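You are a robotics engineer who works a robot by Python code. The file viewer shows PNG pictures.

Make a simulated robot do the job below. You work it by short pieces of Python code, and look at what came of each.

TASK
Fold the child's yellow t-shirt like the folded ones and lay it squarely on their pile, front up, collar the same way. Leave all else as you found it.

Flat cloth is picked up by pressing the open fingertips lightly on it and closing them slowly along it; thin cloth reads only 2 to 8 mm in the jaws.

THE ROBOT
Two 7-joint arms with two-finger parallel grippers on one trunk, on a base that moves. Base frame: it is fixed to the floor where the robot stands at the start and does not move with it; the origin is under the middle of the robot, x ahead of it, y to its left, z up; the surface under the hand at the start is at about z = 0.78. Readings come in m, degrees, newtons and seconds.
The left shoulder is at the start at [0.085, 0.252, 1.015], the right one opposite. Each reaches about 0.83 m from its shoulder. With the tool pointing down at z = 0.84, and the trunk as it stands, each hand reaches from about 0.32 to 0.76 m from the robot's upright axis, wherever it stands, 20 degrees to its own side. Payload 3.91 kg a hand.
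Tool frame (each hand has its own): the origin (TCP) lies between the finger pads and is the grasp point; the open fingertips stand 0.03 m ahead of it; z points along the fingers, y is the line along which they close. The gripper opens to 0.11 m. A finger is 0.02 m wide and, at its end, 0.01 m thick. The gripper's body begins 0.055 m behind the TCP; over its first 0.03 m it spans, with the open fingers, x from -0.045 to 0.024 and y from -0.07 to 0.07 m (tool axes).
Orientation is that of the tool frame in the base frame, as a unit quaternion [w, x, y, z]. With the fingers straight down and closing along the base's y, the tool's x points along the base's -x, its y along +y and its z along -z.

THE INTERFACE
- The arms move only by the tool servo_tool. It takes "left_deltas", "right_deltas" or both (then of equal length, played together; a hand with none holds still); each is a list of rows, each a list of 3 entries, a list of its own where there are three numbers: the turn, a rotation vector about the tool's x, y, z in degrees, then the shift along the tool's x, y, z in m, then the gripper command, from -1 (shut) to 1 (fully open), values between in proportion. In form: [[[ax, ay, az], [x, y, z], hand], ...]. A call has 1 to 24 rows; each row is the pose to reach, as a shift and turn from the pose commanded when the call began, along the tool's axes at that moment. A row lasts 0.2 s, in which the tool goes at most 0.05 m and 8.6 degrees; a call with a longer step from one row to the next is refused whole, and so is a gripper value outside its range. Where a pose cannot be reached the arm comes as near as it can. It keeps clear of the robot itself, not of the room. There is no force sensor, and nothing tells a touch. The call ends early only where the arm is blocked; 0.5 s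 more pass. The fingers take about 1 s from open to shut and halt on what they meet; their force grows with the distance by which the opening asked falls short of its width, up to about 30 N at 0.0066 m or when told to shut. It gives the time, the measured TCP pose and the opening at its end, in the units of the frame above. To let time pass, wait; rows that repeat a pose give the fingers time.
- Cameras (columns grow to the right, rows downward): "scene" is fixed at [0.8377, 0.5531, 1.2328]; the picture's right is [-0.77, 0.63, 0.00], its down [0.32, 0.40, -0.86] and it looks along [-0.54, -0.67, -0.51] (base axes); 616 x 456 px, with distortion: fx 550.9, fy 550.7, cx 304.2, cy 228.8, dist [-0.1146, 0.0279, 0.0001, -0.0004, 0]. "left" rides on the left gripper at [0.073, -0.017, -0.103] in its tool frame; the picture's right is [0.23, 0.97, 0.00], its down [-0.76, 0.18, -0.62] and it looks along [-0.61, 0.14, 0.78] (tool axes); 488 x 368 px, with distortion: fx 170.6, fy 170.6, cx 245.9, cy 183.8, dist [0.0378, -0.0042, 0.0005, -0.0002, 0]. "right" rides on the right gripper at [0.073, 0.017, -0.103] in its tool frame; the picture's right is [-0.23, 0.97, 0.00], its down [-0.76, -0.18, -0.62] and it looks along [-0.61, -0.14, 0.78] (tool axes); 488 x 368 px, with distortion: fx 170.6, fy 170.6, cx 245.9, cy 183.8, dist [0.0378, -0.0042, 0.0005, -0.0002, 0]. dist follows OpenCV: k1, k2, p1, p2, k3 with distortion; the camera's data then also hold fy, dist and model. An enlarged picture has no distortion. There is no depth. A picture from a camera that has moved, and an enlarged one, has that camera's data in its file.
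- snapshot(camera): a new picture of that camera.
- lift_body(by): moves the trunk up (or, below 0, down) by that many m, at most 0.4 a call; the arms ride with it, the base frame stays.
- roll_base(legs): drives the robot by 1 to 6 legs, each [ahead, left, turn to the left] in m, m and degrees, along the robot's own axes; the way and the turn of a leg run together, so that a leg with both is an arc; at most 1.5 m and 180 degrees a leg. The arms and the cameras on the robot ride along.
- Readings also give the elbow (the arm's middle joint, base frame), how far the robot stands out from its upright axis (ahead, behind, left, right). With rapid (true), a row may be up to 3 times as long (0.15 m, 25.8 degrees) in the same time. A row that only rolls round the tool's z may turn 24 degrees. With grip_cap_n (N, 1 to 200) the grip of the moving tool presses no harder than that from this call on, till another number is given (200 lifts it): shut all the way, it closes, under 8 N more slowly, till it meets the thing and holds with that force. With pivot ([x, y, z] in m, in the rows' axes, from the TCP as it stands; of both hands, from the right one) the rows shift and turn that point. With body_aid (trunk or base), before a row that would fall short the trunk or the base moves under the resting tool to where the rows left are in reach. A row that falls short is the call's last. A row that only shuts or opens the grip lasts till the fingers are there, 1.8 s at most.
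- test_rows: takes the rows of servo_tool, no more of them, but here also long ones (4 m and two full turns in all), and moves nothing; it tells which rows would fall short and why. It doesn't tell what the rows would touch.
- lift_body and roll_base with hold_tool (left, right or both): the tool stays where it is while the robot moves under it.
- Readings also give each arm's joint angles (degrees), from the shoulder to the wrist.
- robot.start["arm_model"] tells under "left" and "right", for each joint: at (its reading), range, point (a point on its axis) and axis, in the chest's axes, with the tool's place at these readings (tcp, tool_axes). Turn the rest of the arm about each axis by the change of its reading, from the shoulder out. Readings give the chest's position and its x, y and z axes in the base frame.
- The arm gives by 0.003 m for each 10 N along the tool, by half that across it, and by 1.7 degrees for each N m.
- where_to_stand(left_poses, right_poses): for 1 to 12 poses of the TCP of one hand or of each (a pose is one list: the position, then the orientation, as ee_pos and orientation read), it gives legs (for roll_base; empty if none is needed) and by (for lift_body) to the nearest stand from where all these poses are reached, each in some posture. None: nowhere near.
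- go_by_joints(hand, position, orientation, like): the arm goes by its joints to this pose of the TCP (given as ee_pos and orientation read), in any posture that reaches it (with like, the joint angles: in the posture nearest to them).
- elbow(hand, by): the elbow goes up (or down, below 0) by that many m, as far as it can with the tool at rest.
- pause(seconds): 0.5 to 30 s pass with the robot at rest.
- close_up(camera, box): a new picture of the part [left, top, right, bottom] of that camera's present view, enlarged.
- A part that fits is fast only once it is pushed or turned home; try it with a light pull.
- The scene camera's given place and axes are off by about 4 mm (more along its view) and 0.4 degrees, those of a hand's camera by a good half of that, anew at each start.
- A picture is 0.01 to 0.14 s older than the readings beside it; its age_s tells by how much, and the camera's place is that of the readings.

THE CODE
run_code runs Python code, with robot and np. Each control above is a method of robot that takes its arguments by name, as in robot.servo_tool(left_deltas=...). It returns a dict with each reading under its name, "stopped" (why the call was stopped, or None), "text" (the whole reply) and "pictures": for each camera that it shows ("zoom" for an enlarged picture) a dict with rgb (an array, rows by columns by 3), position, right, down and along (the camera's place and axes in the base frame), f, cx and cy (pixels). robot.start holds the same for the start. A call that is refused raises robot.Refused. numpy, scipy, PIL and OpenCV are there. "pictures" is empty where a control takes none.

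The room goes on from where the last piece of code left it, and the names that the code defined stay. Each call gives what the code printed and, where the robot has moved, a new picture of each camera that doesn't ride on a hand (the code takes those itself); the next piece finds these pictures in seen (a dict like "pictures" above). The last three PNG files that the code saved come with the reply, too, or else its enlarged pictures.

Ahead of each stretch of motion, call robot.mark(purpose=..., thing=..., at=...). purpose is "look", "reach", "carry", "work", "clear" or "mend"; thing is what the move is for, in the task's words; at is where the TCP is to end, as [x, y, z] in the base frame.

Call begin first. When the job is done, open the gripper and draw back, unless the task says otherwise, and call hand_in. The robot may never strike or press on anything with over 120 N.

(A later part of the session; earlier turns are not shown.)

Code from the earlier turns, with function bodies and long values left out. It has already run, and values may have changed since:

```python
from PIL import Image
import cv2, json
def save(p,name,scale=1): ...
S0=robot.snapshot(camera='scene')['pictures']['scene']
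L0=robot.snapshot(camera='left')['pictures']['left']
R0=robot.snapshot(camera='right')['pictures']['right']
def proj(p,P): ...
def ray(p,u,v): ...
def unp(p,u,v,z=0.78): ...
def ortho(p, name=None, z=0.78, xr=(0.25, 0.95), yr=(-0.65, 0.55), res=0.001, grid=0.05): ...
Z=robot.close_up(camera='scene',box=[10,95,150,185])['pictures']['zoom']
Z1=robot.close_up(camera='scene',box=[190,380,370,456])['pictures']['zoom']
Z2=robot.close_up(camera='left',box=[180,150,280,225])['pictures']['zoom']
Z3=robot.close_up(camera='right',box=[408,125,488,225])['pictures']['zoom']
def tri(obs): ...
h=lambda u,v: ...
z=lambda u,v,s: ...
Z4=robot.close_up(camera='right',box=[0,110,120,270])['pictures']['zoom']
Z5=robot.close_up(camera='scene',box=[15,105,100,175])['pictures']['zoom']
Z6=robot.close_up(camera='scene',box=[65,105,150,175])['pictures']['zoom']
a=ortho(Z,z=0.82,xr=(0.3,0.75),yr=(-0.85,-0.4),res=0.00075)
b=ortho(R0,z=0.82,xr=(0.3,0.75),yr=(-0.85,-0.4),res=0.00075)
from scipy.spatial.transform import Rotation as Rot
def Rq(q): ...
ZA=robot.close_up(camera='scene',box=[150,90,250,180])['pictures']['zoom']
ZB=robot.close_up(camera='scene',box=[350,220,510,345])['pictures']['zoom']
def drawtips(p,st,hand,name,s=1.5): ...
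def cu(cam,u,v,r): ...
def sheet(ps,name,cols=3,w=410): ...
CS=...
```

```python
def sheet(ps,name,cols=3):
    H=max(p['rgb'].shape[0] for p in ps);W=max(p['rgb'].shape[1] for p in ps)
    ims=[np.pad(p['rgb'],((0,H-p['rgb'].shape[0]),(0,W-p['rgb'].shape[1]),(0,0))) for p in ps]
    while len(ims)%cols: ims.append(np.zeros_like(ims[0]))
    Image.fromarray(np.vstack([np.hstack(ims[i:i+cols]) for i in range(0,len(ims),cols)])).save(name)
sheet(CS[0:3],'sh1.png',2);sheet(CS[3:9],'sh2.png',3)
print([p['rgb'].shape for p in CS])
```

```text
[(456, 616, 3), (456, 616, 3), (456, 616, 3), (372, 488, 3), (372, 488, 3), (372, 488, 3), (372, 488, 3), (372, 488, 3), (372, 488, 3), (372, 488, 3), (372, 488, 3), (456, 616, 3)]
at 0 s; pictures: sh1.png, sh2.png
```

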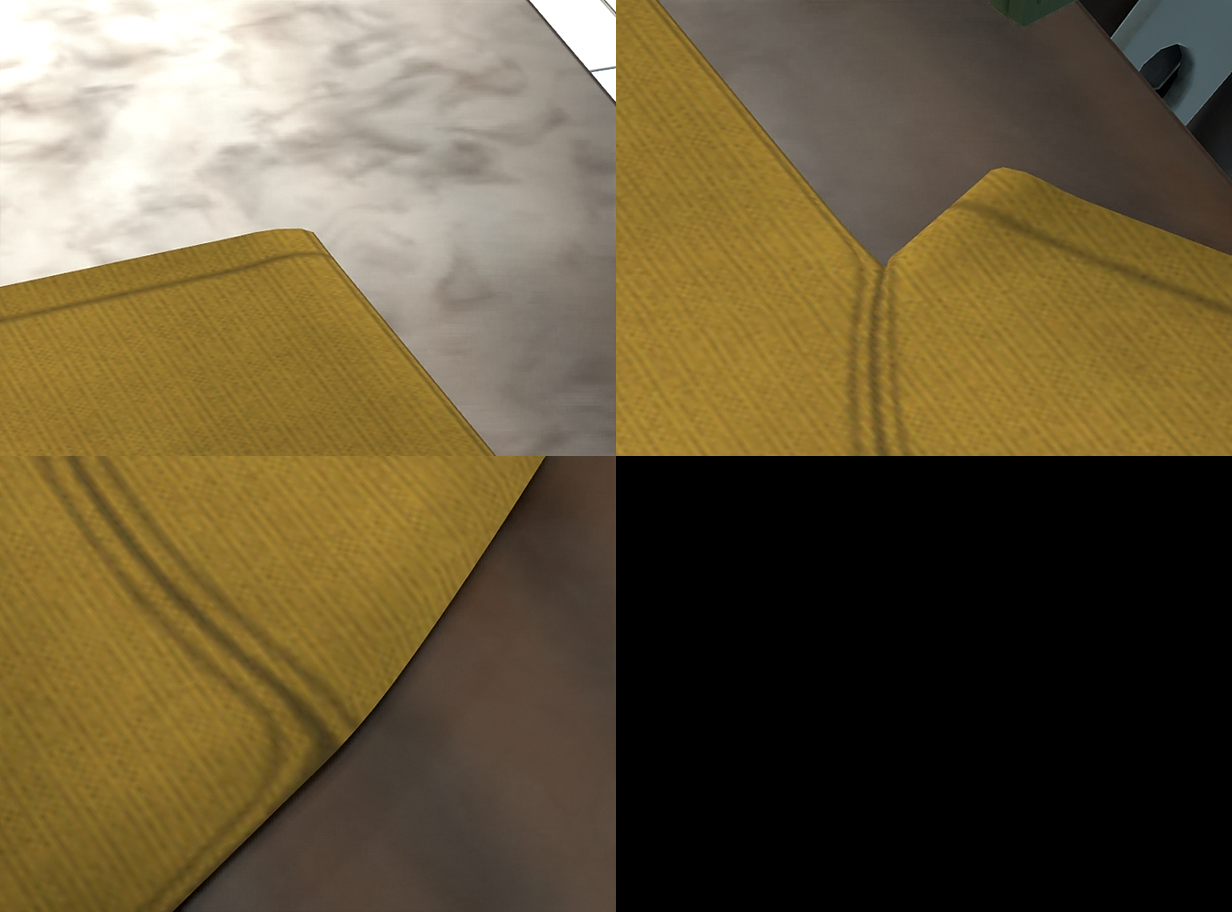

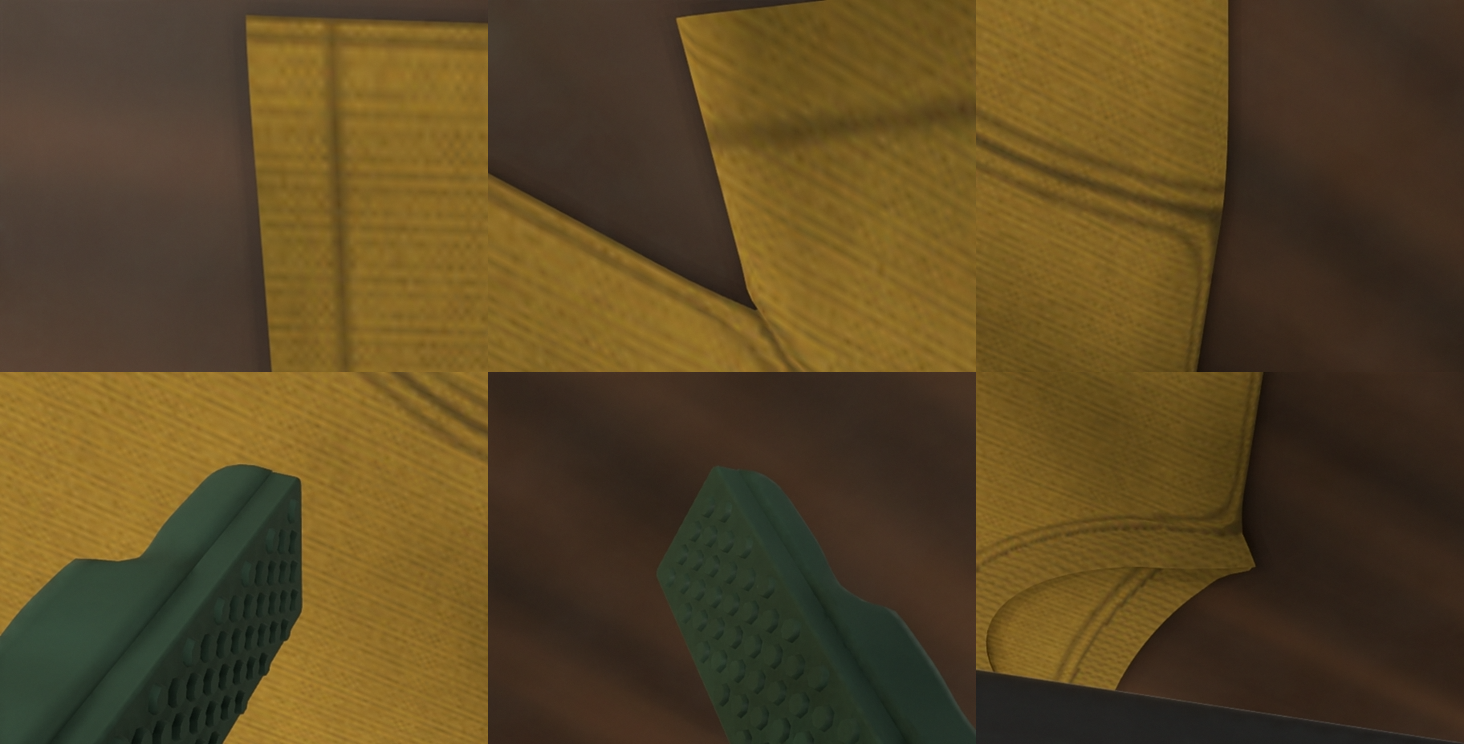

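```python
from scipy.optimize import least_squares
def corr(p,c):
    # c: rotvec (cam axes), shift (cam axes)
    M=np.stack([p['right'],p['down'],p['along']],1)
    M2=M@Rot.from_rotvec(c[:3]).as_matrix()
    q=dict(p);q['right'],q['down'],q['along']=M2[:,0],M2[:,1],M2[:,2];q['position']=np.array(p['position'])+M@c[3:]
    return q
def tip(hand,dx,sy,dy=0,st=robot.start):
    R=Rq(st[hand+'_orientation']);t=np.array(st[hand+'_ee_pos']);w=st[hand+'_opening']/2
    return t+R@np.array([dx,sy*(w+dy),0.03])
known=[('scene',ZA,273/1.5,408/1.5,tip('right',-.01,-1)),('scene',ZA,358/1.5,386/1.5,tip('right',.01,-1)),
('scene',ZA,568/1.5,596/1.5,tip('right',-.01,1)),
('scene',ZB,140/1.5,280/1.5,tip('left',-.01,-1)),('scene',ZB,211/1.5,242/1.5,tip('left',.01,-1)),('scene',ZB,625/1.5,590/1.5,tip('left',-.01,1)),
('left',CS[6],302,477-372,tip('left',.01,-1)),('left',CS[6],302,612-372,tip('left',-.01,-1)),
('left',CS[7],716-488,465-372,tip('left',.01,1)),('left',CS[7],656-488,575-372,tip('left',-.01,1)),
('right',CS[9],258,98,tip('right',.01,-1)),('right',CS[9],318,207,tip('right',-.01,-1)),
('right',CS[10],194,112,tip('right',.01,1)),('right',CS[10],193,245,tip('right',-.01,1))]
shared=[[('scene',CS[0],314,232),('right',CS[3],247,16)],
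[('scene',CS[1],885-616,266),('left',CS[4],757-488,310)],
[('scene',CS[1],1000-616,167),('left',CS[4],677-488,18)],
[('scene',CS[2],345,742-456),('left',CS[5],1222-976,213)],
[('scene',Z1,822/1.5,648/1.5),('left',Z2,602/1.8,318/1.8)]]
cams=['scene','left','right']
def resid(x):
    C={c:x[6*i:6*i+6] for i,c in enumerate(cams)}
    r=[]
    for c in cams:
        s=1 if c=='scene' else 0.6
        r+=list(C[c][:3]/np.radians(0.4*s))+list(C[c][3:]/(0.004*s))
    for c,p,u,v,P in known:
        q=corr(p,C[c]); r+=list(np.cross(ray(q,u,v),P-q['position'])/(0.001 if c=='scene' else 0.0005))
    for i,o in enumerate(shared):
        P=x[18+3*i:21+3*i]
        for c,p,u,v in o:
            q=corr(p,C[c]); r+=list(np.cross(ray(q,u,v),P-q['position'])/0.0012)
        r.append((P[2]-x[-1])/0.0015)
    return np.array(r)
x0=np.concatenate([np.zeros(18)]+[tri([(p,u,v) for c,p,u,v in o])[0] for o in shared]+[[0.783]])
sol=least_squares(resid,x0,x_scale=0.01)
CC={c:sol.x[6*i:6*i+6] for i,c in enumerate(cams)}
for c in cams: print(c,np.degrees(CC[c][:3]).round(2),CC[c][3:].round(4))
print(sol.x[18:-1].reshape(-1,3).round(4),sol.x[-1],sol.cost, np.abs(sol.fun).max())
S=corr(S0,CC['scene']);L=corr(L0,CC['left']);R_=corr(R0,CC['right'])
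kw=dict(z=0.784,xr=(0.2,1.05),yr=(-0.8,0.65))
a=ortho(S,**kw);b=ortho(L,**kw);c=ortho(R_,**kw)
Image.fromarray(a).save('os.png');Image.fromarray(np.maximum(b,c)).save('ol.png')
```

```text
scene [-0.45  0.35 -0.18] [ 0.0013 -0.0005  0.0058]
left [ 0.11  0.07 -0.01] [-0.0029 -0.0002  0.0048]
right [0.02 0.   0.09] [-0.0004 -0.0009  0.0044]
[[ 0.376  -0.1116  0.783 ]
 [ 0.4464  0.1726  0.7829]
 [ 0.4073  0.1658  0.7845]
 [ 0.5134  0.3222  0.7832]
 [ 0.5995  0.3337  0.7859]] 0.7839122256662461 16.470973206087862 1.9906686403497533
at 0 s; pictures: os.png, ol.png
```

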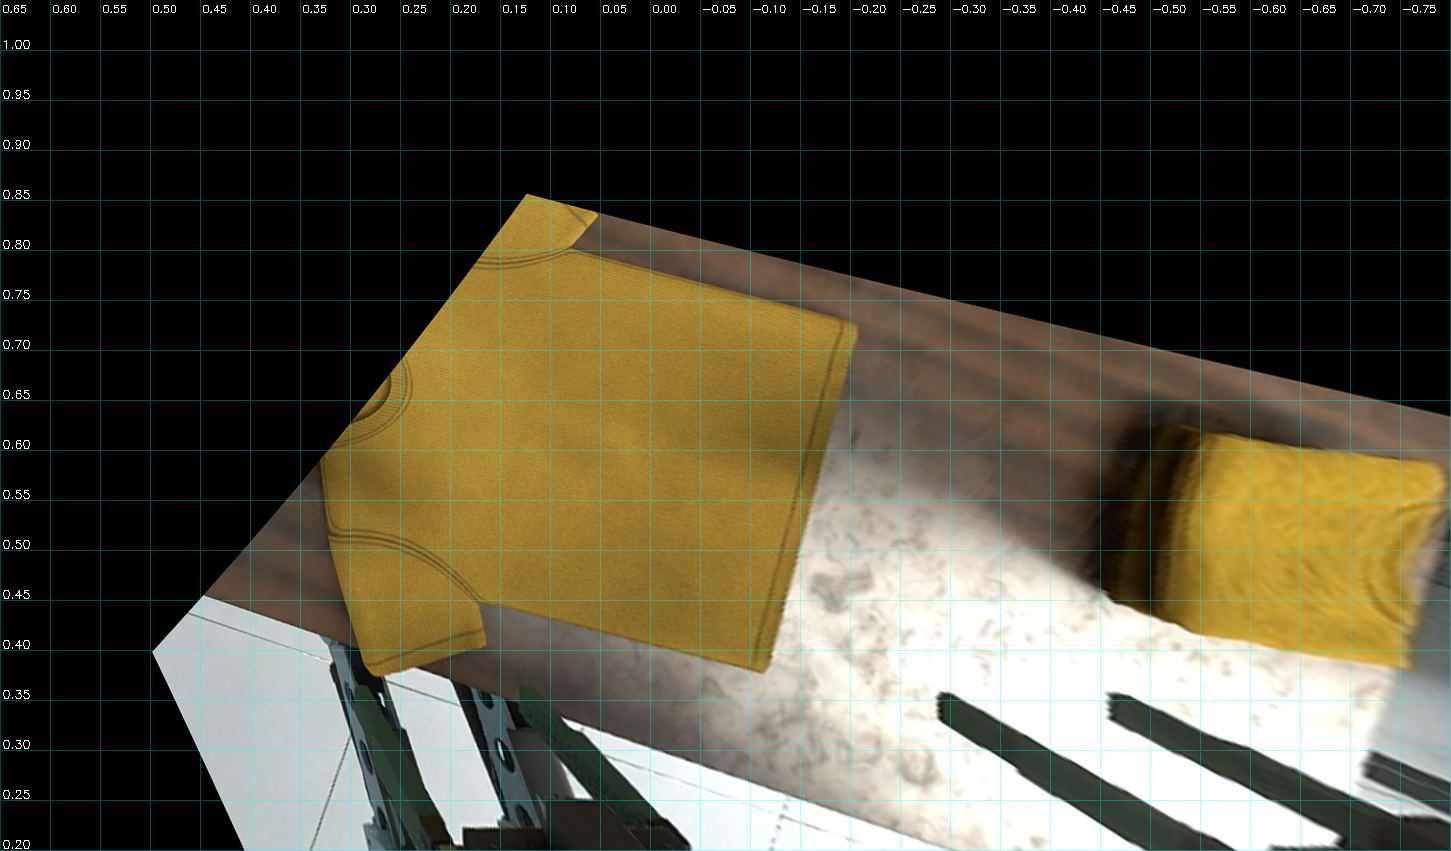

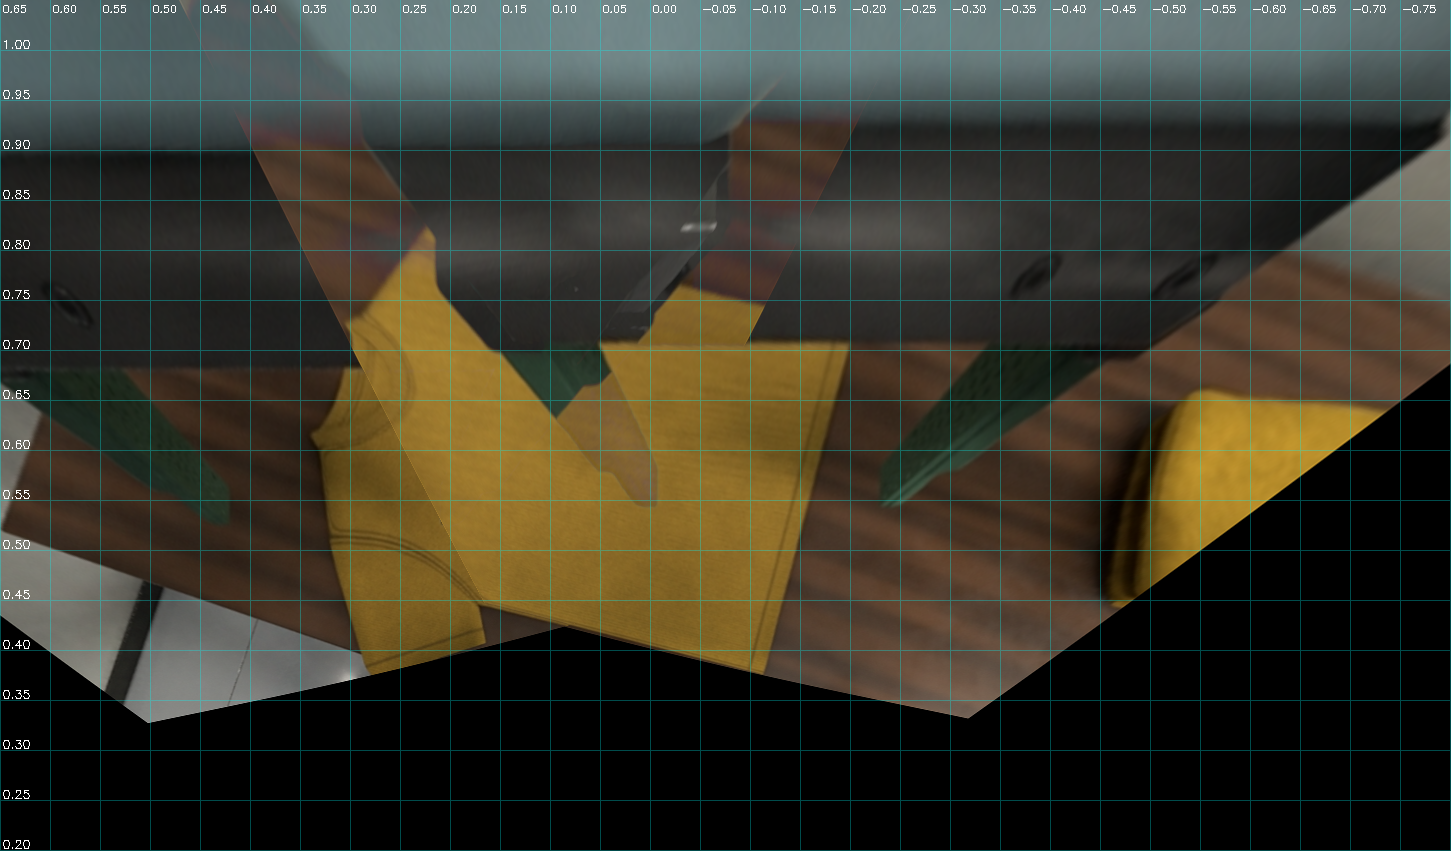

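```python
kn2=[(c,p,u,v,P) for c,p,u,v,P in known]
meta=[('right',-1,-1),('right',1,-1),('right',-1,1),('left',-1,-1),('left',1,-1),('left',-1,1),
('left',1,-1),('left',-1,-1),('left',1,1),('left',-1,1),('right',1,-1),('right',-1,-1),('right',1,1),('right',-1,1)]
def resid2(x):
    global known
    dz,dw,dg=x[-3:]
    known=[(c,p,u,v,P+Rq(robot.start[m[0]+'_orientation'])@np.array([m[1]*dw,m[2]*dg,dz])) for (c,p,u,v,P),m in zip(kn2,meta)]
    return np.concatenate([resid(x[:-3]),[dz/0.004,dw/0.002,dg/0.002]])
sol2=least_squares(resid2,np.concatenate([sol.x,[0,0,0]]),x_scale=0.01)
CC={c:sol2.x[6*i:6*i+6] for i,c in enumerate(cams)}
for c in cams: print(c,np.degrees(CC[c][:3]).round(2),CC[c][3:].round(4))
print(sol2.x[18:-4].reshape(-1,3).round(4),sol2.x[-4:],sol2.cost)
S=corr(S0,CC['scene']);L=corr(L0,CC['left']);R_=corr(R0,CC['right'])
zc=sol2.x[-4]
cs=lambda p:corr(p,CC['scene'])
hn=unp(cs(CS[0]),314,232,zc); hf=unp(cs(CS[11]),198,245,zc)
an=unp(cs(CS[1]),885-616,266,zc); af=unp(S,*h(82,804),zc)
print(hn,hf,an,af)
O=(hn+hf)/2; U=(an+af)/2-O; U[2]=0;U/=np.linalg.norm(U); V=np.array([U[1],-U[0],0]); O[2]=0
print('O',O,'U',U,np.degrees(np.arctan2(U[0],U[1])))
def uv(P): P=np.array(P,float); return np.array([(P-O)@U,(P-O)@V,P[2]]).round(4)
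def W(u,v,z): return O+u*U+v*V+np.array([0,0,z])
for n,P in dict(hn=hn,hf=hf,an=an,af=af,sh=sol2.x[27:30],neck=sol2.x[30:33],slo=sol2.x[24:27],stop=unp(S,*h(903,668),zc),
   tabL=unp(L,*h(866,363),0.78),tabE=unp(L,*h(512,65),0.78),tabR=unp(cs(ZA),733/1.5,62/1.5,0.78),tabE2=unp(S,*h(1078,910),0.78),
   tabF1=unp(R_,*h(10,520),0.78),tabF2=unp(L,*h(70,517),0.78),tabRend=unp(S,*h(5,251),0.78),robot=[0,0,0]).items(): print(n,np.round(P,3),uv(P))
print(tri([(cs(Z),186/1.5,470/1.5),(corr(Z4,CC['right']),318/1.8,488/1.8)]))
for nm,q in dict(fl=(88,264),fr=(660,165),nl=(186,470),nr=(805,350),colL=(215,229),colR=(525,183),colF=(370,262)).items():
    print(nm,[uv(unp(cs(Z),q[0]/1.5,q[1]/1.5,zz)) for zz in (0.812,0.82)])
for nm,q in dict(bl=(215,545),br=(818,447)).items():
    print(nm,uv(unp(cs(Z),q[0]/1.5,q[1]/1.5,0.783)))
```

```text
scene [-0.33  0.38 -0.28] [ 0.0009 -0.0012  0.0049]
left [0.09 0.11 0.01] [-0.003   0.0015  0.0012]
right [-0.02 -0.01  0.08] [-0.0004  0.0007  0.0009]
[[ 0.3753 -0.1118  0.7856]
 [ 0.4458  0.172   0.7853]
 [ 0.4066  0.1651  0.7868]
 [ 0.5132  0.3222  0.7858]
 [ 0.5995  0.3338  0.7885]] [ 7.86413609e-01 -2.29288272e-03 -1.67908772e-04  8.54823544e-04] 10.413302240585013
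[ 0.37670254 -0.10951742  0.78641361] [ 0.72827899 -0.20191423  0.78641361] [0.4480114  0.17365195 0.78641361] [0.80199305 0.08155184 0.78641361]
O [ 0.55249077 -0.15571582  0.        ] U [0.24794504 0.9687741  0.        ] 14.35594351877074
hn [ 0.377 -0.11   0.786] [ 0.0012 -0.1818  0.7864]
hf [ 0.728 -0.202  0.786] [-0.0012  0.1818  0.7864]
an [0.448 0.174 0.786] [ 0.2932 -0.1829  0.7864]
af [0.802 0.082 0.786] [0.2917 0.1829 0.7864]
sh [0.513 0.322 0.786] [ 0.4533 -0.1566  0.7858]
neck [0.599 0.334 0.789] [ 0.4859 -0.0759  0.7885]
slo [0.407 0.165 0.787] [ 0.2746 -0.2209  0.7868]
stop [0.381 0.282 0.786] [ 0.3819 -0.2748  0.7864]
tabL [0.523 0.661 0.78 ] [ 0.7835 -0.2311  0.78  ]
tabE [0.395 0.291 0.78 ] [ 0.3935 -0.2631  0.78  ]
tabR [ 0.071 -0.658  0.78 ] [-0.6059 -0.3417  0.78  ]
tabE2 [0.449 0.445 0.78 ] [ 0.5562 -0.2494  0.78  ]
tabF1 [ 0.74  -0.866  0.78 ] [-0.6416  0.3581  0.78  ]
tabF2 [ 0.981 -0.166  0.78 ] [0.0962 0.4174 0.78  ]
tabRend [ 0.618 -0.85   0.78 ] [-0.6559  0.2355  0.78  ]
robot [0 0 0] [ 0.0139 -0.5738  0.    ]
(array([ 0.6308, -0.4881,  0.8167]), array([0.0004, 0.0004]))
fl [array([-0.5154,  0.1831,  0.812 ]), array([-0.4912,  0.1814,  0.82  ])]
fr [array([-0.5428, -0.0106,  0.812 ]), array([-0.5181, -0.0086,  0.82  ])]
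nl [array([-0.3138,  0.1588,  0.812 ]), array([-0.2934,  0.1576,  0.82  ])]
nr [array([-0.3358, -0.0274,  0.812 ]), array([-0.315, -0.025,  0.82 ])]
colL [array([-0.5353,  0.142 ,  0.812 ]), array([-0.5107,  0.1411,  0.82  ])]
colR [array([-0.5421,  0.0371,  0.812 ]), array([-0.5173,  0.0383,  0.82  ])]
colF [array([-0.4785,  0.0949,  0.812 ]), array([-0.455,  0.095,  0.82 ])]
bl [-0.3228  0.157   0.783 ]
br [-0.3238 -0.025   0.783 ]
at 0 s; pictures: none, as the robot has not moved
```

```python
AM=robot.start['arm_model']
def fk(hand,q,full=False):
    m=AM[hand];R=np.eye(3);t=np.zeros(3);pts=[]
    for i in range(7):
        a=np.array(m['axis'][i]);a=a/np.linalg.norm(a);p=np.array(m['point'][i])
        pts.append(R@p+t)
        Ri=Rot.from_rotvec(a*np.radians(q[i]-m['at'][i])).as_matrix()
        t=t+R@(p-Ri@p);R=R@Ri
    T=R@np.array(m['tcp'])+t; A=R@np.array(m['tool_axes']).T
    return (T,A,pts) if full else (T,A)
CH=np.array(robot.start['chest axes']).T; CP=np.array(robot.start['chest position'])
print(CH@fk('left',AM['left']['at'])[0]+CP, CH@fk('left',AM['left']['at'])[1])
def ik(hand,P,R,q0):
    Pc=CH.T@(P-CP);Rc=CH.T@R
    rg=np.array(AM[hand]['range'])
    def f(q):
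        T,A=fk(hand,q)
        return np.concatenate([(T-Pc)*1000,np.degrees(Rot.from_matrix(A.T@Rc).as_rotvec())*3,(q-q0)*0.01])
    s=least_squares(f,np.clip(q0,rg[:,0]+.01,rg[:,1]-.01),bounds=(rg[:,0],rg[:,1]))
    return s.x,np.linalg.norm(s.fun[:3]),np.linalg.norm(s.fun[3:6])/3
def Rtool(xdir,tilt=0,ax=(0,-1,0)):
    x=np.array(xdir,float);x/=np.linalg.norm(x);z=np.array([0,0,-1.]);y=np.cross(z,x)
    return Rot.from_rotvec(np.array(ax,float)*np.radians(tilt)).as_matrix()@np.stack([x,y,z],1)
q0=np.array(AM['left']['at'])
for (x,y,z,t) in [(0.66,.225,.81,0),(0.72,.225,.81,0),(0.75,.225,.81,0),(0.75,.14,.81,0),(0.78,.14,.81,0),(0.68,.225,1.0,25),(0.74,.225,1.2,45),(0.74,.225,1.2,60),(0.74,.225,1.2,70),(0.55,.225,1.0,45),(0.45,.225,.9,40),(0.36,.225,.82,40),(0.36,.225,.82,20),(0.36,.225,.82,0)]:
    q,e,a=ik('left',np.array([x,y,z]),Rtool((0,1,0),t),q0)
    pts=[CH@p+CP for p in fk('left',q,True)[2]]
    print((x,y,z,t),q.round(0),round(e,1),round(a,1),'elbow',pts[3].round(2),'wrist',pts[5].round(2))
```

```text
[0.47959386 0.3003     0.93336916] [[-1.00000929e+00  0.00000000e+00 -5.72300000e-05]
 [ 0.00000000e+00  1.00000000e+00  0.00000000e+00]
 [ 5.72300000e-05  0.00000000e+00 -1.00000929e+00]]
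(0.66, 0.225, 0.81, 0) [115.  27. -74.  64.  77. -96. -55.] 0.0 0.0 elbow [0.39 0.38 0.97] wrist [0.66 0.22 1.  ]
(0.72, 0.225, 0.81, 0) [120.  11. -76.  28.  76. -92. -74.] 0.0 0.0 elbow [0.42 0.28 1.  ] wrist [0.72 0.22 1.  ]
(0.75, 0.225, 0.81, 0) [123.   3. -80.  11.  79. -86. -82.] 10.3 3.8 elbow [0.42 0.24 1.01] wrist [0.73 0.23 1.  ]
(0.75, 0.14, 0.81, 0) [123.  -4. -81.  11.  80. -84. -75.] 14.3 5.2 elbow [0.41 0.2  1.01] wrist [0.72 0.15 1.  ]
(0.78, 0.14, 0.81, 0) [122.  -4. -81.  11.  80. -79. -75.] 28.0 10.1 elbow [0.41 0.2  1.01] wrist [0.72 0.15 1.  ]
(0.68, 0.225, 1.0, 25) [131.  32. -71.  77.  72. -94. -49.] 0.0 0.0 elbow [0.38 0.41 1.05] wrist [0.6  0.22 1.17]
(0.74, 0.225, 1.2, 45) [150.  19. -73.  47.  69. -85. -64.] 0.0 0.0 elbow [0.37 0.33 1.16] wrist [0.61 0.22 1.33]
(0.74, 0.225, 1.2, 60) [146.  29. -74.  68.  60. -74. -51.] 0.0 0.0 elbow [0.37 0.39 1.13] wrist [0.58 0.22 1.29]
(0.74, 0.225, 1.2, 70) [145.  33. -77.  77.  52. -66. -43.] 0.0 0.0 elbow [0.36 0.41 1.12] wrist [0.56 0.22 1.26]
(0.55, 0.225, 1.0, 45) [126.  52. -68. 124.  61. -93. -24.] 0.0 0.0 elbow [0.31 0.5  1.03] wrist [0.42 0.22 1.13]
(0.45, 0.225, 0.9, 40) [ 105.   56.  -60.  144.   55. -100.  -14.] 5.2 1.6 elbow [0.28 0.51 0.96] wrist [0.34 0.22 1.05]
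(0.36, 0.225, 0.82, 40) [  84.   47.  -53.  144.   50. -115.  -14.] 51.8 16.8 elbow [0.28 0.48 0.87] wrist [0.33 0.2  0.99]
(0.36, 0.225, 0.82, 20) [  82.   49.  -46.  144.   67. -115.  -14.] 20.7 7.3 elbow [0.27 0.49 0.87] wrist [0.34 0.22 1.  ]
(0.36, 0.225, 0.82, 0) [ 101.   57.  -65.  140.   85. -103.  -10.] 0.0 0.0 elbow [0.28 0.52 0.94] wrist [0.36 0.22 1.01]
at 0 s; pictures: none, as the robot has not moved
```

```python
from scipy.interpolate import PchipInterpolator
from scipy.spatial.transform import Slerp
Zv=np.array([0,0,1.])
cmd={};grip={'left':1.0,'right':1.0};last=dict(robot.start)
def sync(r):
    for hd in('left','right'): cmd[hd]=(np.array(r[hd+'_ee_pos']),Rq(r[hd+'_orientation']))
def g_of(w): return float(np.clip(2*w/0.11-1,-1,1))
def rows_of(hd,poses,base=None):
    P0,R0_=base or cmd[hd]
    return [[np.degrees(Rot.from_matrix(R0_.T@R).as_rotvec()).tolist(),(R0_.T@(P-P0)).tolist(),float(g)] for P,R,g in poses]
def show(r):
    print('t',r['clock'],'stopped',r['stopped'],'base',r['robot x, y, heading'],'chest',r['chest position'])
    for hd in('left','right'):
        P=np.array(r[hd+'_ee_pos']);R=Rq(r[hd+'_orientation'])
        print(' ',hd,'tip',uv(P+0.03*R[:,2]),'err mm',((P-cmd[hd][0])*1000).round(1),'ang',round(np.degrees(Rot.from_matrix(R.T@cmd[hd][1]).magnitude()),1),'open',r[hd+'_opening'],'q',r[hd+'_joint angles'])
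def play(left=None,right=None,quiet=False,**kw):
    global last
    n=len(left or right)
    for i in range(0,n,24):
        a={}
        for hd,ps in(('left',left),('right',right)):
            if ps: a[hd+'_deltas']=rows_of(hd,ps[i:i+24])
        r=robot.servo_tool(**a,**kw);last=r
        for hd,ps in(('left',left),('right',right)):
            if ps: e=ps[i:i+24][-1];cmd[hd]=(e[0],e[1]);grip[hd]=e[2]
        if r['stopped']:
            print('STOPPED',r['text']);show(r);sync(r);return r
    if not quiet: show(r)
    return r
def test(left=None,right=None):
    n=len(left or right);idx=sorted(set(np.linspace(0,n-1,min(n,24)).round().astype(int)))
    a={hd+'_deltas':rows_of(hd,[ps[i] for i in idx]) for hd,ps in(('left',left),('right',right)) if ps}
    print(robot.test_rows(**a)['text'])
def Rk(yaw,tv=0,tu=0):
    # yaw: direction of tool x, from +U toward -V (ccw from above); tv: fingers lean toward +V; tu: toward +U
    x=Rot.from_rotvec(Zv*np.radians(yaw)).apply(U);z=-Zv;R=np.stack([x,np.cross(z,x),z],1)
    return Rot.from_rotvec(np.radians(-tv*U+tu*V)).as_matrix()@R
def pose(k):
    u,v,z,yaw,tv,tu,w=k;R=Rk(yaw,tv,tu)
    return (W(u,v,z)-0.03*R[:,2],R,g_of(w))
def key_of(hd,yaw_hint=0):
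    P,R=cmd[hd];t=uv(P+0.03*R[:,2])
    f=lambda a:Rot.from_matrix(Rk(*a).T@R).as_rotvec()
    a=least_squares(f,[yaw_hint,0,0]).x
    return [*t,*a,(grip[hd]+1)*0.055]
def traj(keys,ts,ease=True):
    keys=np.array(keys,float);ts=np.array(ts,float);T=ts[-1];n=int(round(T/0.2))
    if ease:
        f=PchipInterpolator(np.r_[-1,ts,T+1],np.vstack([keys[0],keys,keys[-1]]))
    else:
        from scipy.interpolate import interp1d
        f=interp1d(ts,keys,axis=0)
    return [pose(f(min(T,(i+1)*T/n))) for i in range(n)]
def steps(hd,ps):
    P,R=cmd[hd];m=[0,0]
    for p,r,g in ps:
        m=[max(m[0],np.linalg.norm(p-P)),max(m[1],np.degrees(Rot.from_matrix(R.T@r).magnitude()))];P,R=p,r
    return np.round(m,3)
print(Rk(0,30)[:,2]@V,Rk(0,0,30)[:,2]@U)
def leg_to(u,v,head):
    x,y,h0=last['robot x, y, heading'];d=W(u,v,0)[:2]-[x,y];th=np.radians(head-h0)
    a=np.radians(h0)+th/2;s=np.sinc(th/2/np.pi)
    return [float((d[0]*np.cos(a)+d[1]*np.sin(a))/s),float((-d[0]*np.sin(a)+d[1]*np.cos(a))/s),float(head-h0)]
lg=leg_to(0.235,-0.572,-14.4);print(lg)
robot.mark(purpose='reach',thing="the child's yellow t-shirt",at=W(0.455,0.094,0.81).tolist())
last=robot.roll_base(legs=[lg]);sync(last);show(last);print(last['text']);print(uv([*last['robot x, y, heading'][:2],0]))
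```

```text
0.4999999999999999 0.49999999999999983
[0.0290588843278795, 0.21790815425637383, -14.6]
t 2.6 stopped None base [0.0579, 0.2133, -14.6] chest [0.1233, 0.1935, 1.026]
  left tip [ 0.529  -0.091   0.9035] err mm [0. 0. 0.] ang 0.0 open 0.1099 q [113.8, 55.0, -56.3, 111.1, 92.9, -115.2, 54.9]
  right tip [ 0.1309 -0.0818  0.9176] err mm [0. 0. 0.] ang 0.0 open 0.1099 q [120.8, 24.1, -63.4, 101.9, 91.4, -115.2, 77.3]
clock: 2.6
left_ee_pos: [0.5955, 0.3793, 0.9335]
left_orientation: [0.0, 0.128, 0.992, 0.0]
left_opening: 0.1099
left_joint angles: [113.8, 55.0, -56.3, 111.1, 92.9, -115.2, 54.9]
left_elbow: [0.4738, 0.6309, 0.9909]
right_ee_pos: [0.5057, -0.0086, 0.9476]
right_orientation: [0.0, 0.127, 0.992, 0.0]
right_opening: 0.1099
right_joint angles: [120.8, 24.1, -63.4, 101.9, 91.4, -115.2, 77.3]
right_elbow: [0.3514, -0.2397, 1.0038]
trunk travel left (down, up): [-0.275, 0.239]
robot x, y, heading: [0.0579, 0.2133, -14.6]
stands out: [0.535, 0.319, 0.588, 0.436]
chest position: [0.1233, 0.1935, 1.026]
chest axes: [[0.7935, -0.2071, -0.5723], [0.2528, 0.9675, 0.0005], [0.5536, -0.1451, 0.82]]
[ 0.2349 -0.5706  0.    ]
at 3 s; pictures: scene
```

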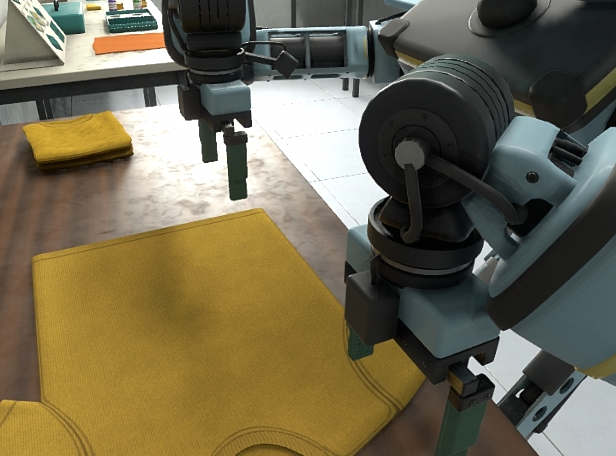

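```python
def snap(cam): return corr(robot.snapshot(camera=cam)['pictures'][cam],CC[cam])
def zoom(cam,box): return corr(robot.close_up(camera=cam,box=[float(b) for b in box])['pictures']['zoom'],CC[cam])
def orthoUV(p,name=None,z=0.786,ur=(-0.15,0.65),vr=(-0.32,0.35),res=0.0008,grid=0.05):
    vs=np.arange(vr[1],vr[0],-res); us=np.arange(ur[1],ur[0],-res)
    Vv,Uu=np.meshgrid(vs,us,indexing='ij')
    P=O+Uu[...,None]*U+Vv[...,None]*V+z*Zv
    q=np.nan_to_num(proj(p,P),nan=-10).astype(np.float32)
    im=cv2.remap(np.ascontiguousarray(p['rgb']),q[...,0],q[...,1],cv2.INTER_CUBIC)
    if grid:
        ov=im.copy()
        gv=np.arange(np.ceil(vr[0]/grid)*grid,vr[1],grid);gu=np.arange(np.ceil(ur[0]/grid)*grid,ur[1],grid)
        for x in gv: r=int(round((vr[1]-x)/res)); cv2.line(ov,(0,r),(im.shape[1],r),(0,255,255),1)
        for y in gu: c=int(round((ur[1]-y)/res)); cv2.line(ov,(c,0),(c,im.shape[0]),(0,255,255),1)
        im=cv2.addWeighted(ov,0.3,im,0.7,0)
        for x in gv: r=int(round((vr[1]-x)/res)); cv2.putText(im,'%.2f'%x,(2,r-2),0,0.4,(255,255,255),1)
        for y in gu: c=int(round((ur[1]-y)/res)); cv2.putText(im,'%.2f'%y,(c+2,12),0,0.4,(255,255,255),1)
    if name: Image.fromarray(im).save(name)
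    return im
kl=key_of('left',90);kr=key_of('right',90);print(np.round(kl,3),np.round(kr,3))
pl=traj([kl,[0.462,0.085,0.835,4,0,0,0.053],[0.455,0.094,0.802,0,0,0,0.05]],[0,2.4,3.2])
pr=traj([kr,[0.025,0.085,0.835,176,0,0,0.053],[0.017,0.094,0.802,180,0,0,0.05]],[0,2.4,3.2])
print(steps('left',pl),steps('right',pr))
test(pl,pr)
```

```text
[ 0.529 -0.091  0.904 89.651  0.     0.     0.11 ] [ 1.3100e-01 -8.2000e-02  9.1800e-01  8.9765e+01  0.0000e+00  0.0000e+00
  1.1000e-01]
[ 0.024 10.293] [ 0.025 10.366]
every row is in reach
at 3 s; pictures: scene
```

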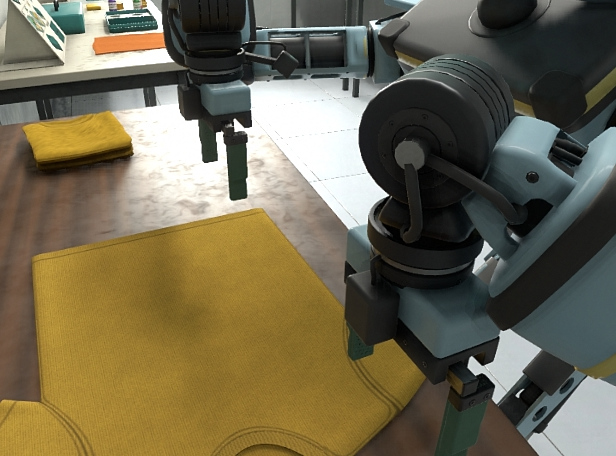

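```python
pl=traj([kl,[0.462,0.085,0.835,12,0,0,0.053],[0.455,0.094,0.802,0,0,0,0.05]],[0,2.6,3.6])
pr=traj([kr,[0.025,0.085,0.835,168,0,0,0.053],[0.017,0.094,0.802,180,0,0,0.05]],[0,2.6,3.6])
print(steps('left',pl),steps('right',pr))
robot.mark(purpose='reach',thing="the child's yellow t-shirt",at=W(0.455,0.094,0.81).tolist())
play(pl,pr)
L1=snap('left');R1=snap('right');S1=snap('scene')
Image.fromarray(np.hstack([cv2.resize(p['rgb'],None,fx=1.5,fy=1.5,interpolation=cv2.INTER_CUBIC) for p in (L1,R1)])).save('a.png')
Image.fromarray(np.hstack([orthoUV(L1,ur=(0.3,0.6),vr=(-0.05,0.3),res=0.0005),orthoUV(R1,ur=(-0.1,0.2),vr=(-0.05,0.3),res=0.0005)])).save('b.png')
```

```text
[0.022 8.235] [0.023 8.299]
t 6.7 stopped None base [0.0581, 0.2136, -14.7] chest [0.1232, 0.1942, 1.027]
  left tip [0.4562 0.0956 0.8021] err mm [2.  0.8 0.1] ang 0.3 open 0.0498 q [120.8, 26.4, -80.4, 60.9, 83.2, -95.2, -55.7]
  right tip [0.0165 0.0941 0.802 ] err mm [ 0.  -0.4 -0. ] ang 0.2 open 0.0502 q [121.8, 24.7, -82.3, 60.2, 84.3, -94.4, -55.1]
at 7 s; pictures: scene, a.png, b.png
```

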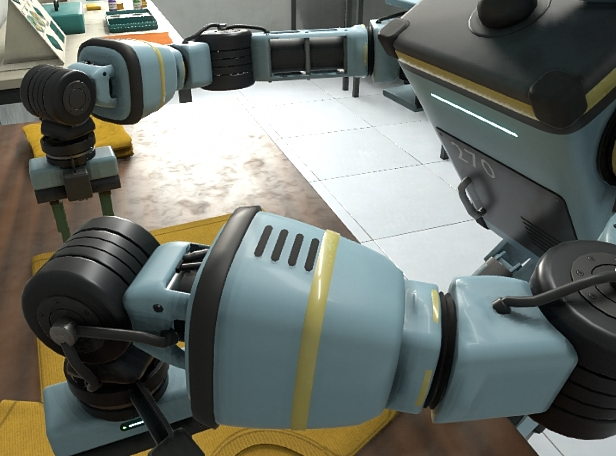

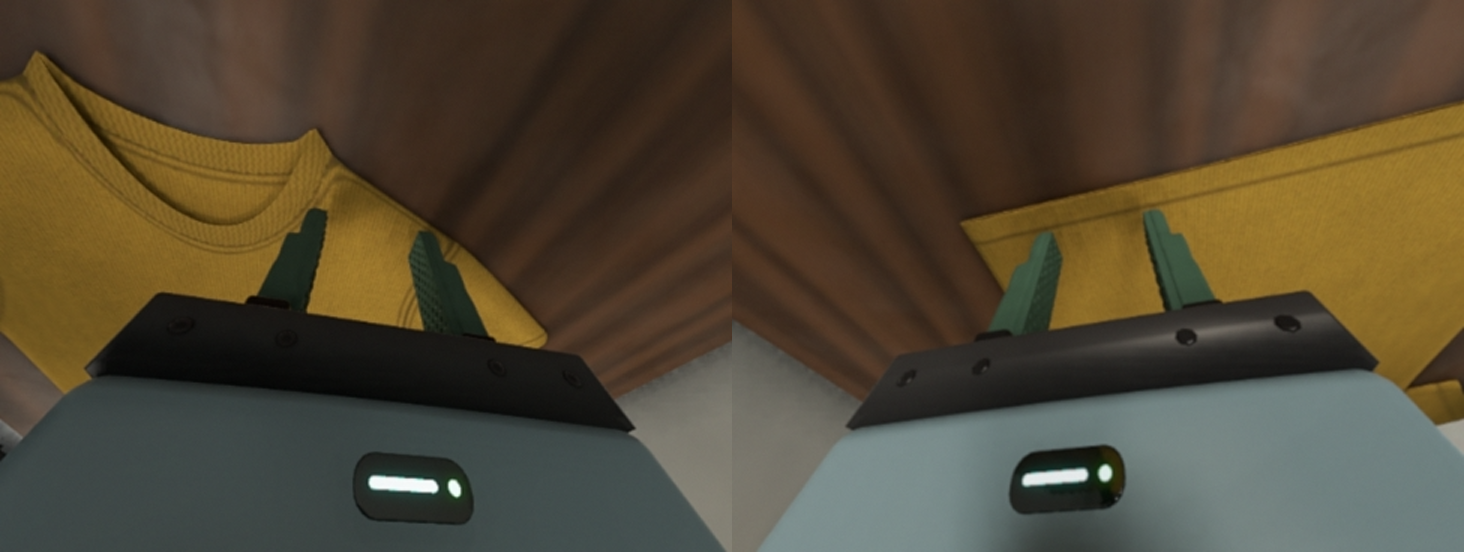

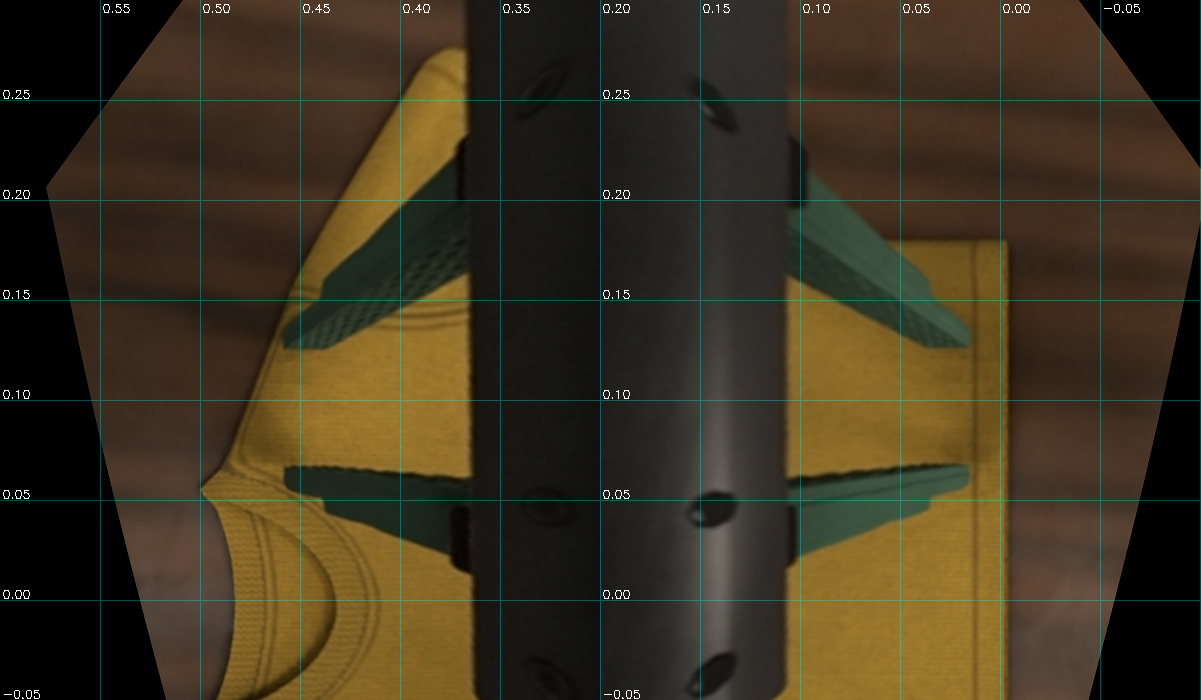

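```python
A=zoom('left',[0,20,240,200]);B=zoom('right',[130,100,310,235])
sheet([A,B],'a.png',2)
im=Image.open('a.png');im.resize((im.width*3//2,im.height*3//2),Image.LANCZOS).save('a.png')
print(tri([(L1,37/1.5,51/1.5),(corr(CS[8],CC['left']),1255-976,567-372)]))
print(tri([(L1,316/1.5,129/1.5),(corr(Z3,CC['right']),817/1.8,402/1.8)]))
print(tri([(R1,(960-732)/1.5,221/1.5),(cs(CS[11]),198,245)]))
```

```text
(array([0.618 , 0.3421, 0.785 ]), array([0.0009, 0.0009]))
(array([0.7309, 0.3135, 0.7829]), array([0.0009, 0.0009]))
(array([ 0.7272, -0.2036,  0.7847]), array([0.001, 0.001]))
at 7 s; pictures: a.png
```

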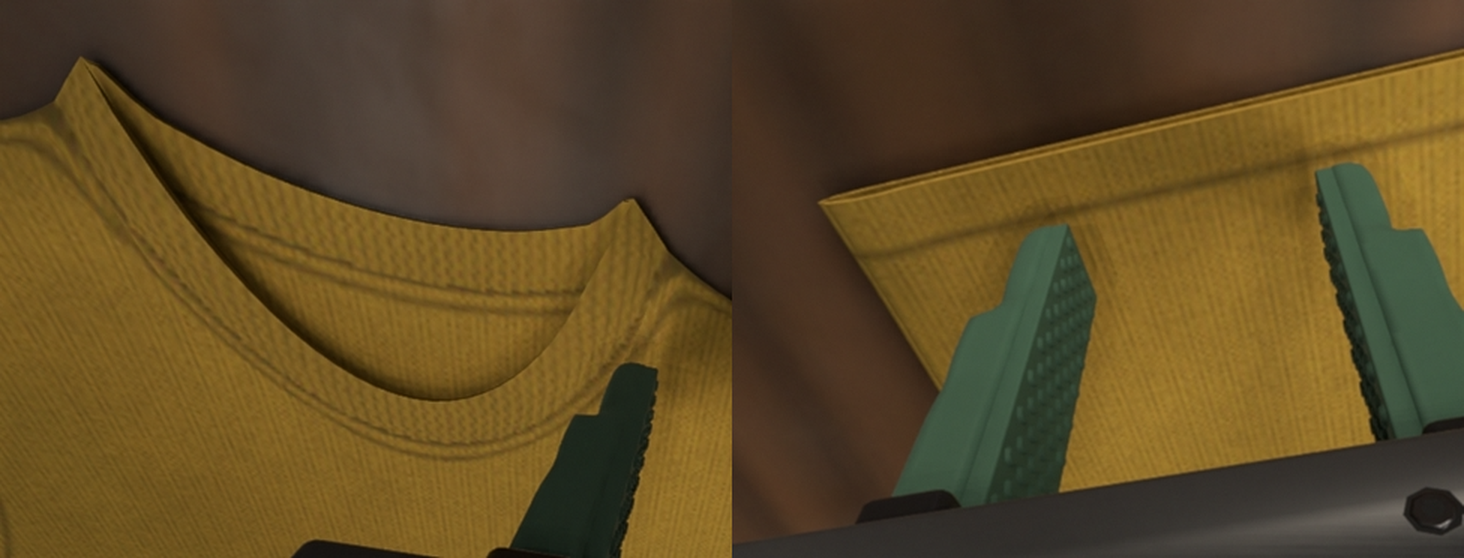

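```python
KL=[0.455,0.094,0.802,0,0,0,0.05];KR=[0.017,0.094,0.802,180,0,0,0.05]
def go(kl=None,kr=None,ts=None,**kw):
    global KL,KR
    pl=pr=None
    if kl is not None: pl=traj([KL]+kl,[0]+ts)
    if kr is not None: pr=traj([KR]+kr,[0]+ts)
    for hd,p in(('left',pl),('right',pr)):
        if p:
            s=steps(hd,p); assert s[0]<0.0499 and s[1]<8.55,(hd,s)
    r=play(pl,pr,**kw)
    if kl is not None: KL=list(kl[-1])
    if kr is not None: KR=list(kr[-1])
    return r
def mod(k,**d):
    k=list(k)
    for i,n in enumerate(['u','v','z','yaw','tv','tu','w']):
        if n in d:k[i]=d[n]
    return k
r=go([mod(KL,z=0.7805)],[mod(KR,z=0.7805)],[0.8])
```

```text
t 7.8 stopped None base [0.0581, 0.2136, -14.7] chest [0.1225, 0.1949, 1.0259]
  left tip [0.4572 0.0962 0.7821] err mm [2.7 1.6 1.6] ang 0.3 open 0.0498 q [119.1, 26.4, -80.5, 60.8, 82.2, -93.5, -55.8]
  right tip [0.0171 0.0947 0.7828] err mm [0.7 0.1 2.3] ang 0.2 open 0.0502 q [121.2, 24.8, -84.8, 60.3, 85.1, -91.6, -54.9]
at 8 s; pictures: scene
```

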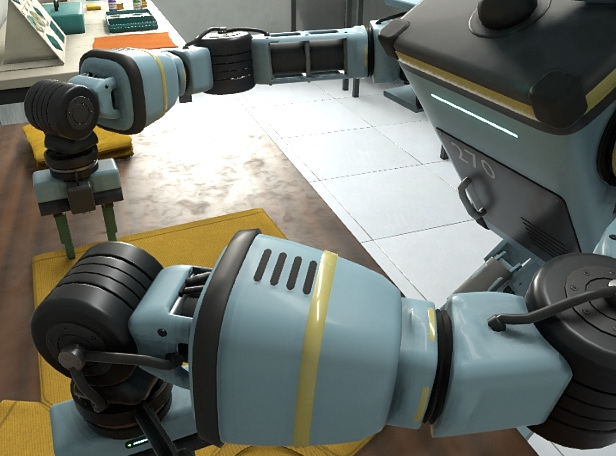

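```python
def close_rows(K,n=10,hold=2):
    ws=list(np.linspace(K[6],0,n+1)[1:])+[0]*hold
    return [pose(mod(K,w=w)) for w in ws]
robot.mark(purpose='reach',thing="the child's yellow t-shirt",at=pose(KL)[0].tolist())
play(close_rows(KL,hold=1),close_rows(KR,hold=1));KL[6]=0;KR[6]=0
def hands(name='a.png',bl=[110,70,350,250],br=[130,70,370,250]):
    A=zoom('left',bl);B=zoom('right',br)
    sheet([A,B],name,2)
    im=Image.open(name);im.resize((im.width*3//2,im.height*3//2),Image.LANCZOS).save(name)
    return A,B
hands();
```

```text
t 15.9 stopped None base [0.0581, 0.2136, -14.7] chest [0.1226, 0.1949, 1.0258]
  left tip [0.4562 0.0943 0.7833] err mm [0.7 1.1 2.8] ang 0.3 open 0.0043 q [119.0, 26.4, -80.4, 60.9, 82.2, -93.6, -55.8]
  right tip [0.0169 0.0943 0.7832] err mm [ 0.2 -0.2  2.7] ang 0.3 open 0.0055 q [121.1, 25.1, -84.5, 60.6, 85.3, -91.4, -55.1]
at 16 s; pictures: scene, a.png
```

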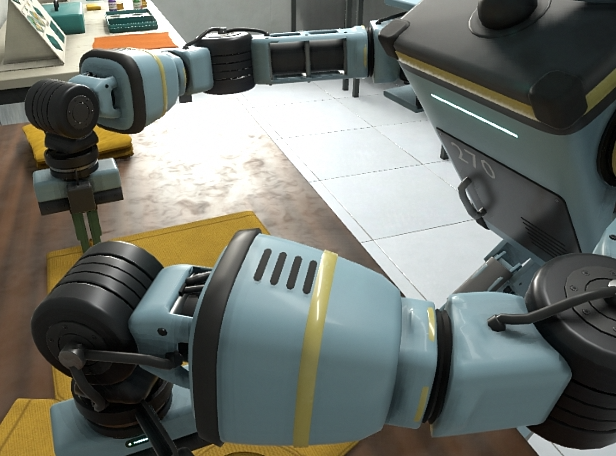

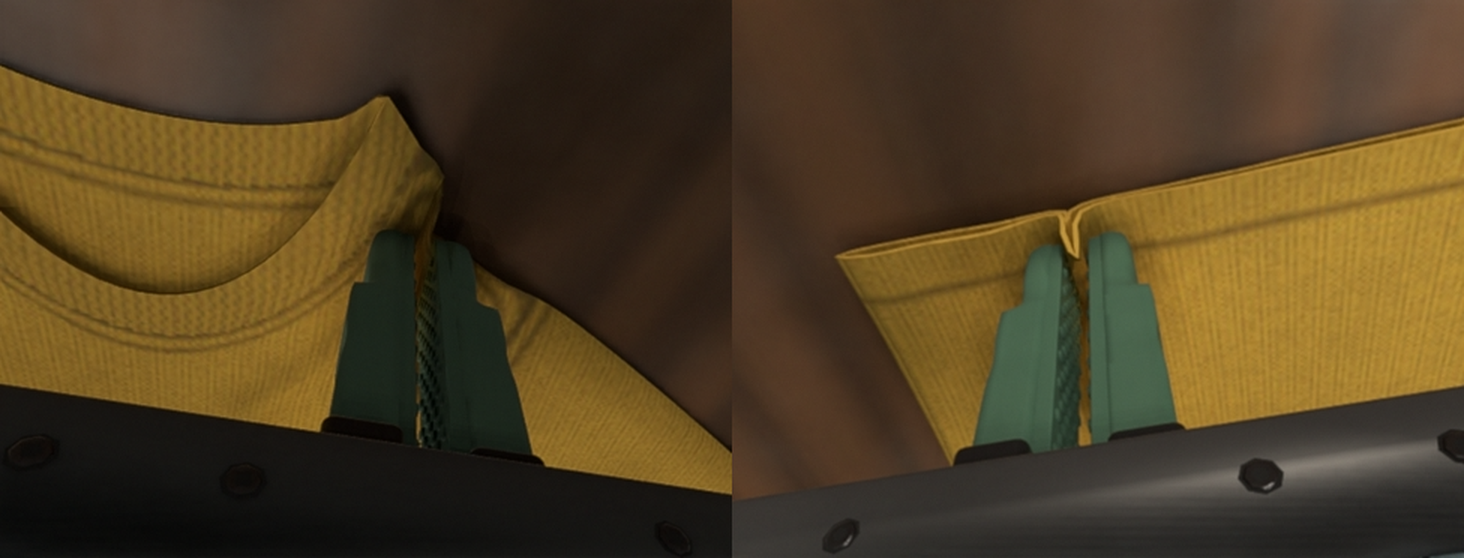

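```python
A=zoom('right',[225,120,285,170]);save(A,'b.png',1.5)
path=[(0.098,0.85,4),(0.135,1.02,25),(0.18,1.165,45),(0.0,0.985,32),(-0.12,0.865,15),(-0.195,0.795,0)]
ts=[0.8,2,3.2,5,6.4,7.6]
kl=[mod(KL,v=v,z=z,tv=t) for v,z,t in path];kr=[mod(KR,v=v,z=z,tv=t) for v,z,t in path]
test(traj([KL]+kl,[0]+ts),traj([KR]+kr,[0]+ts))
```

```text
every row is in reach
at 16 s; pictures: scene, b.png
```

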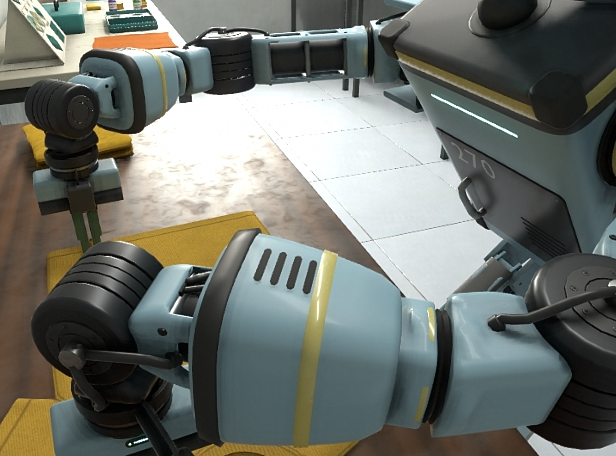

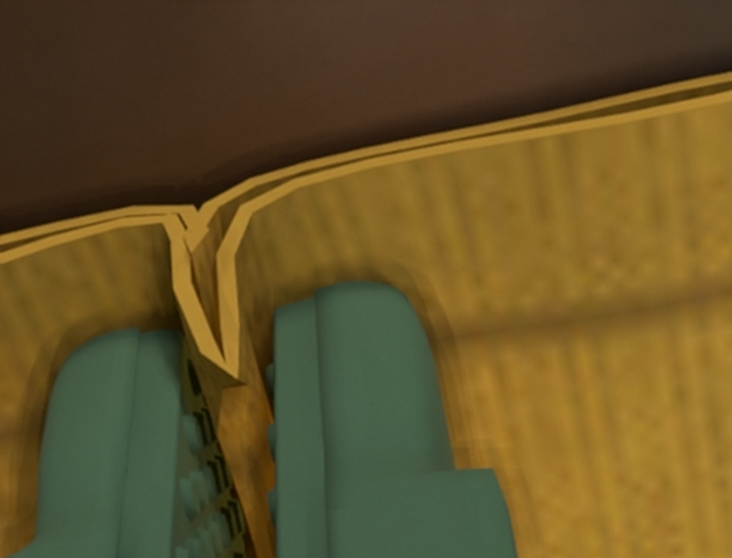

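```python
robot.mark(purpose='work',thing="the child's yellow t-shirt",at=pose(mod(KL,v=-0.195,z=0.795))[0].tolist())
go([mod(KL,v=0.098,z=0.86,tv=4)],[mod(KR,v=0.098,z=0.86,tv=4)],[1.4])
hands();A=zoom('right',[215,100,295,170]);save(A,'b.png',1.5)
```

```text
t 17.8 stopped None base [0.0581, 0.2136, -14.7] chest [0.1233, 0.1936, 1.0272]
  left tip [0.457  0.0986 0.8576] err mm [ 1.1  1.7 -2.4] ang 0.2 open 0.0042 q [125.8, 28.0, -79.3, 64.7, 83.5, -97.2, -53.6]
  right tip [0.0171 0.0969 0.8585] err mm [-1.   0.2 -1.5] ang 0.3 open 0.0035 q [126.9, 26.5, -81.4, 64.0, 85.1, -95.9, -53.1]
at 18 s; pictures: scene, a.png, b.png
```

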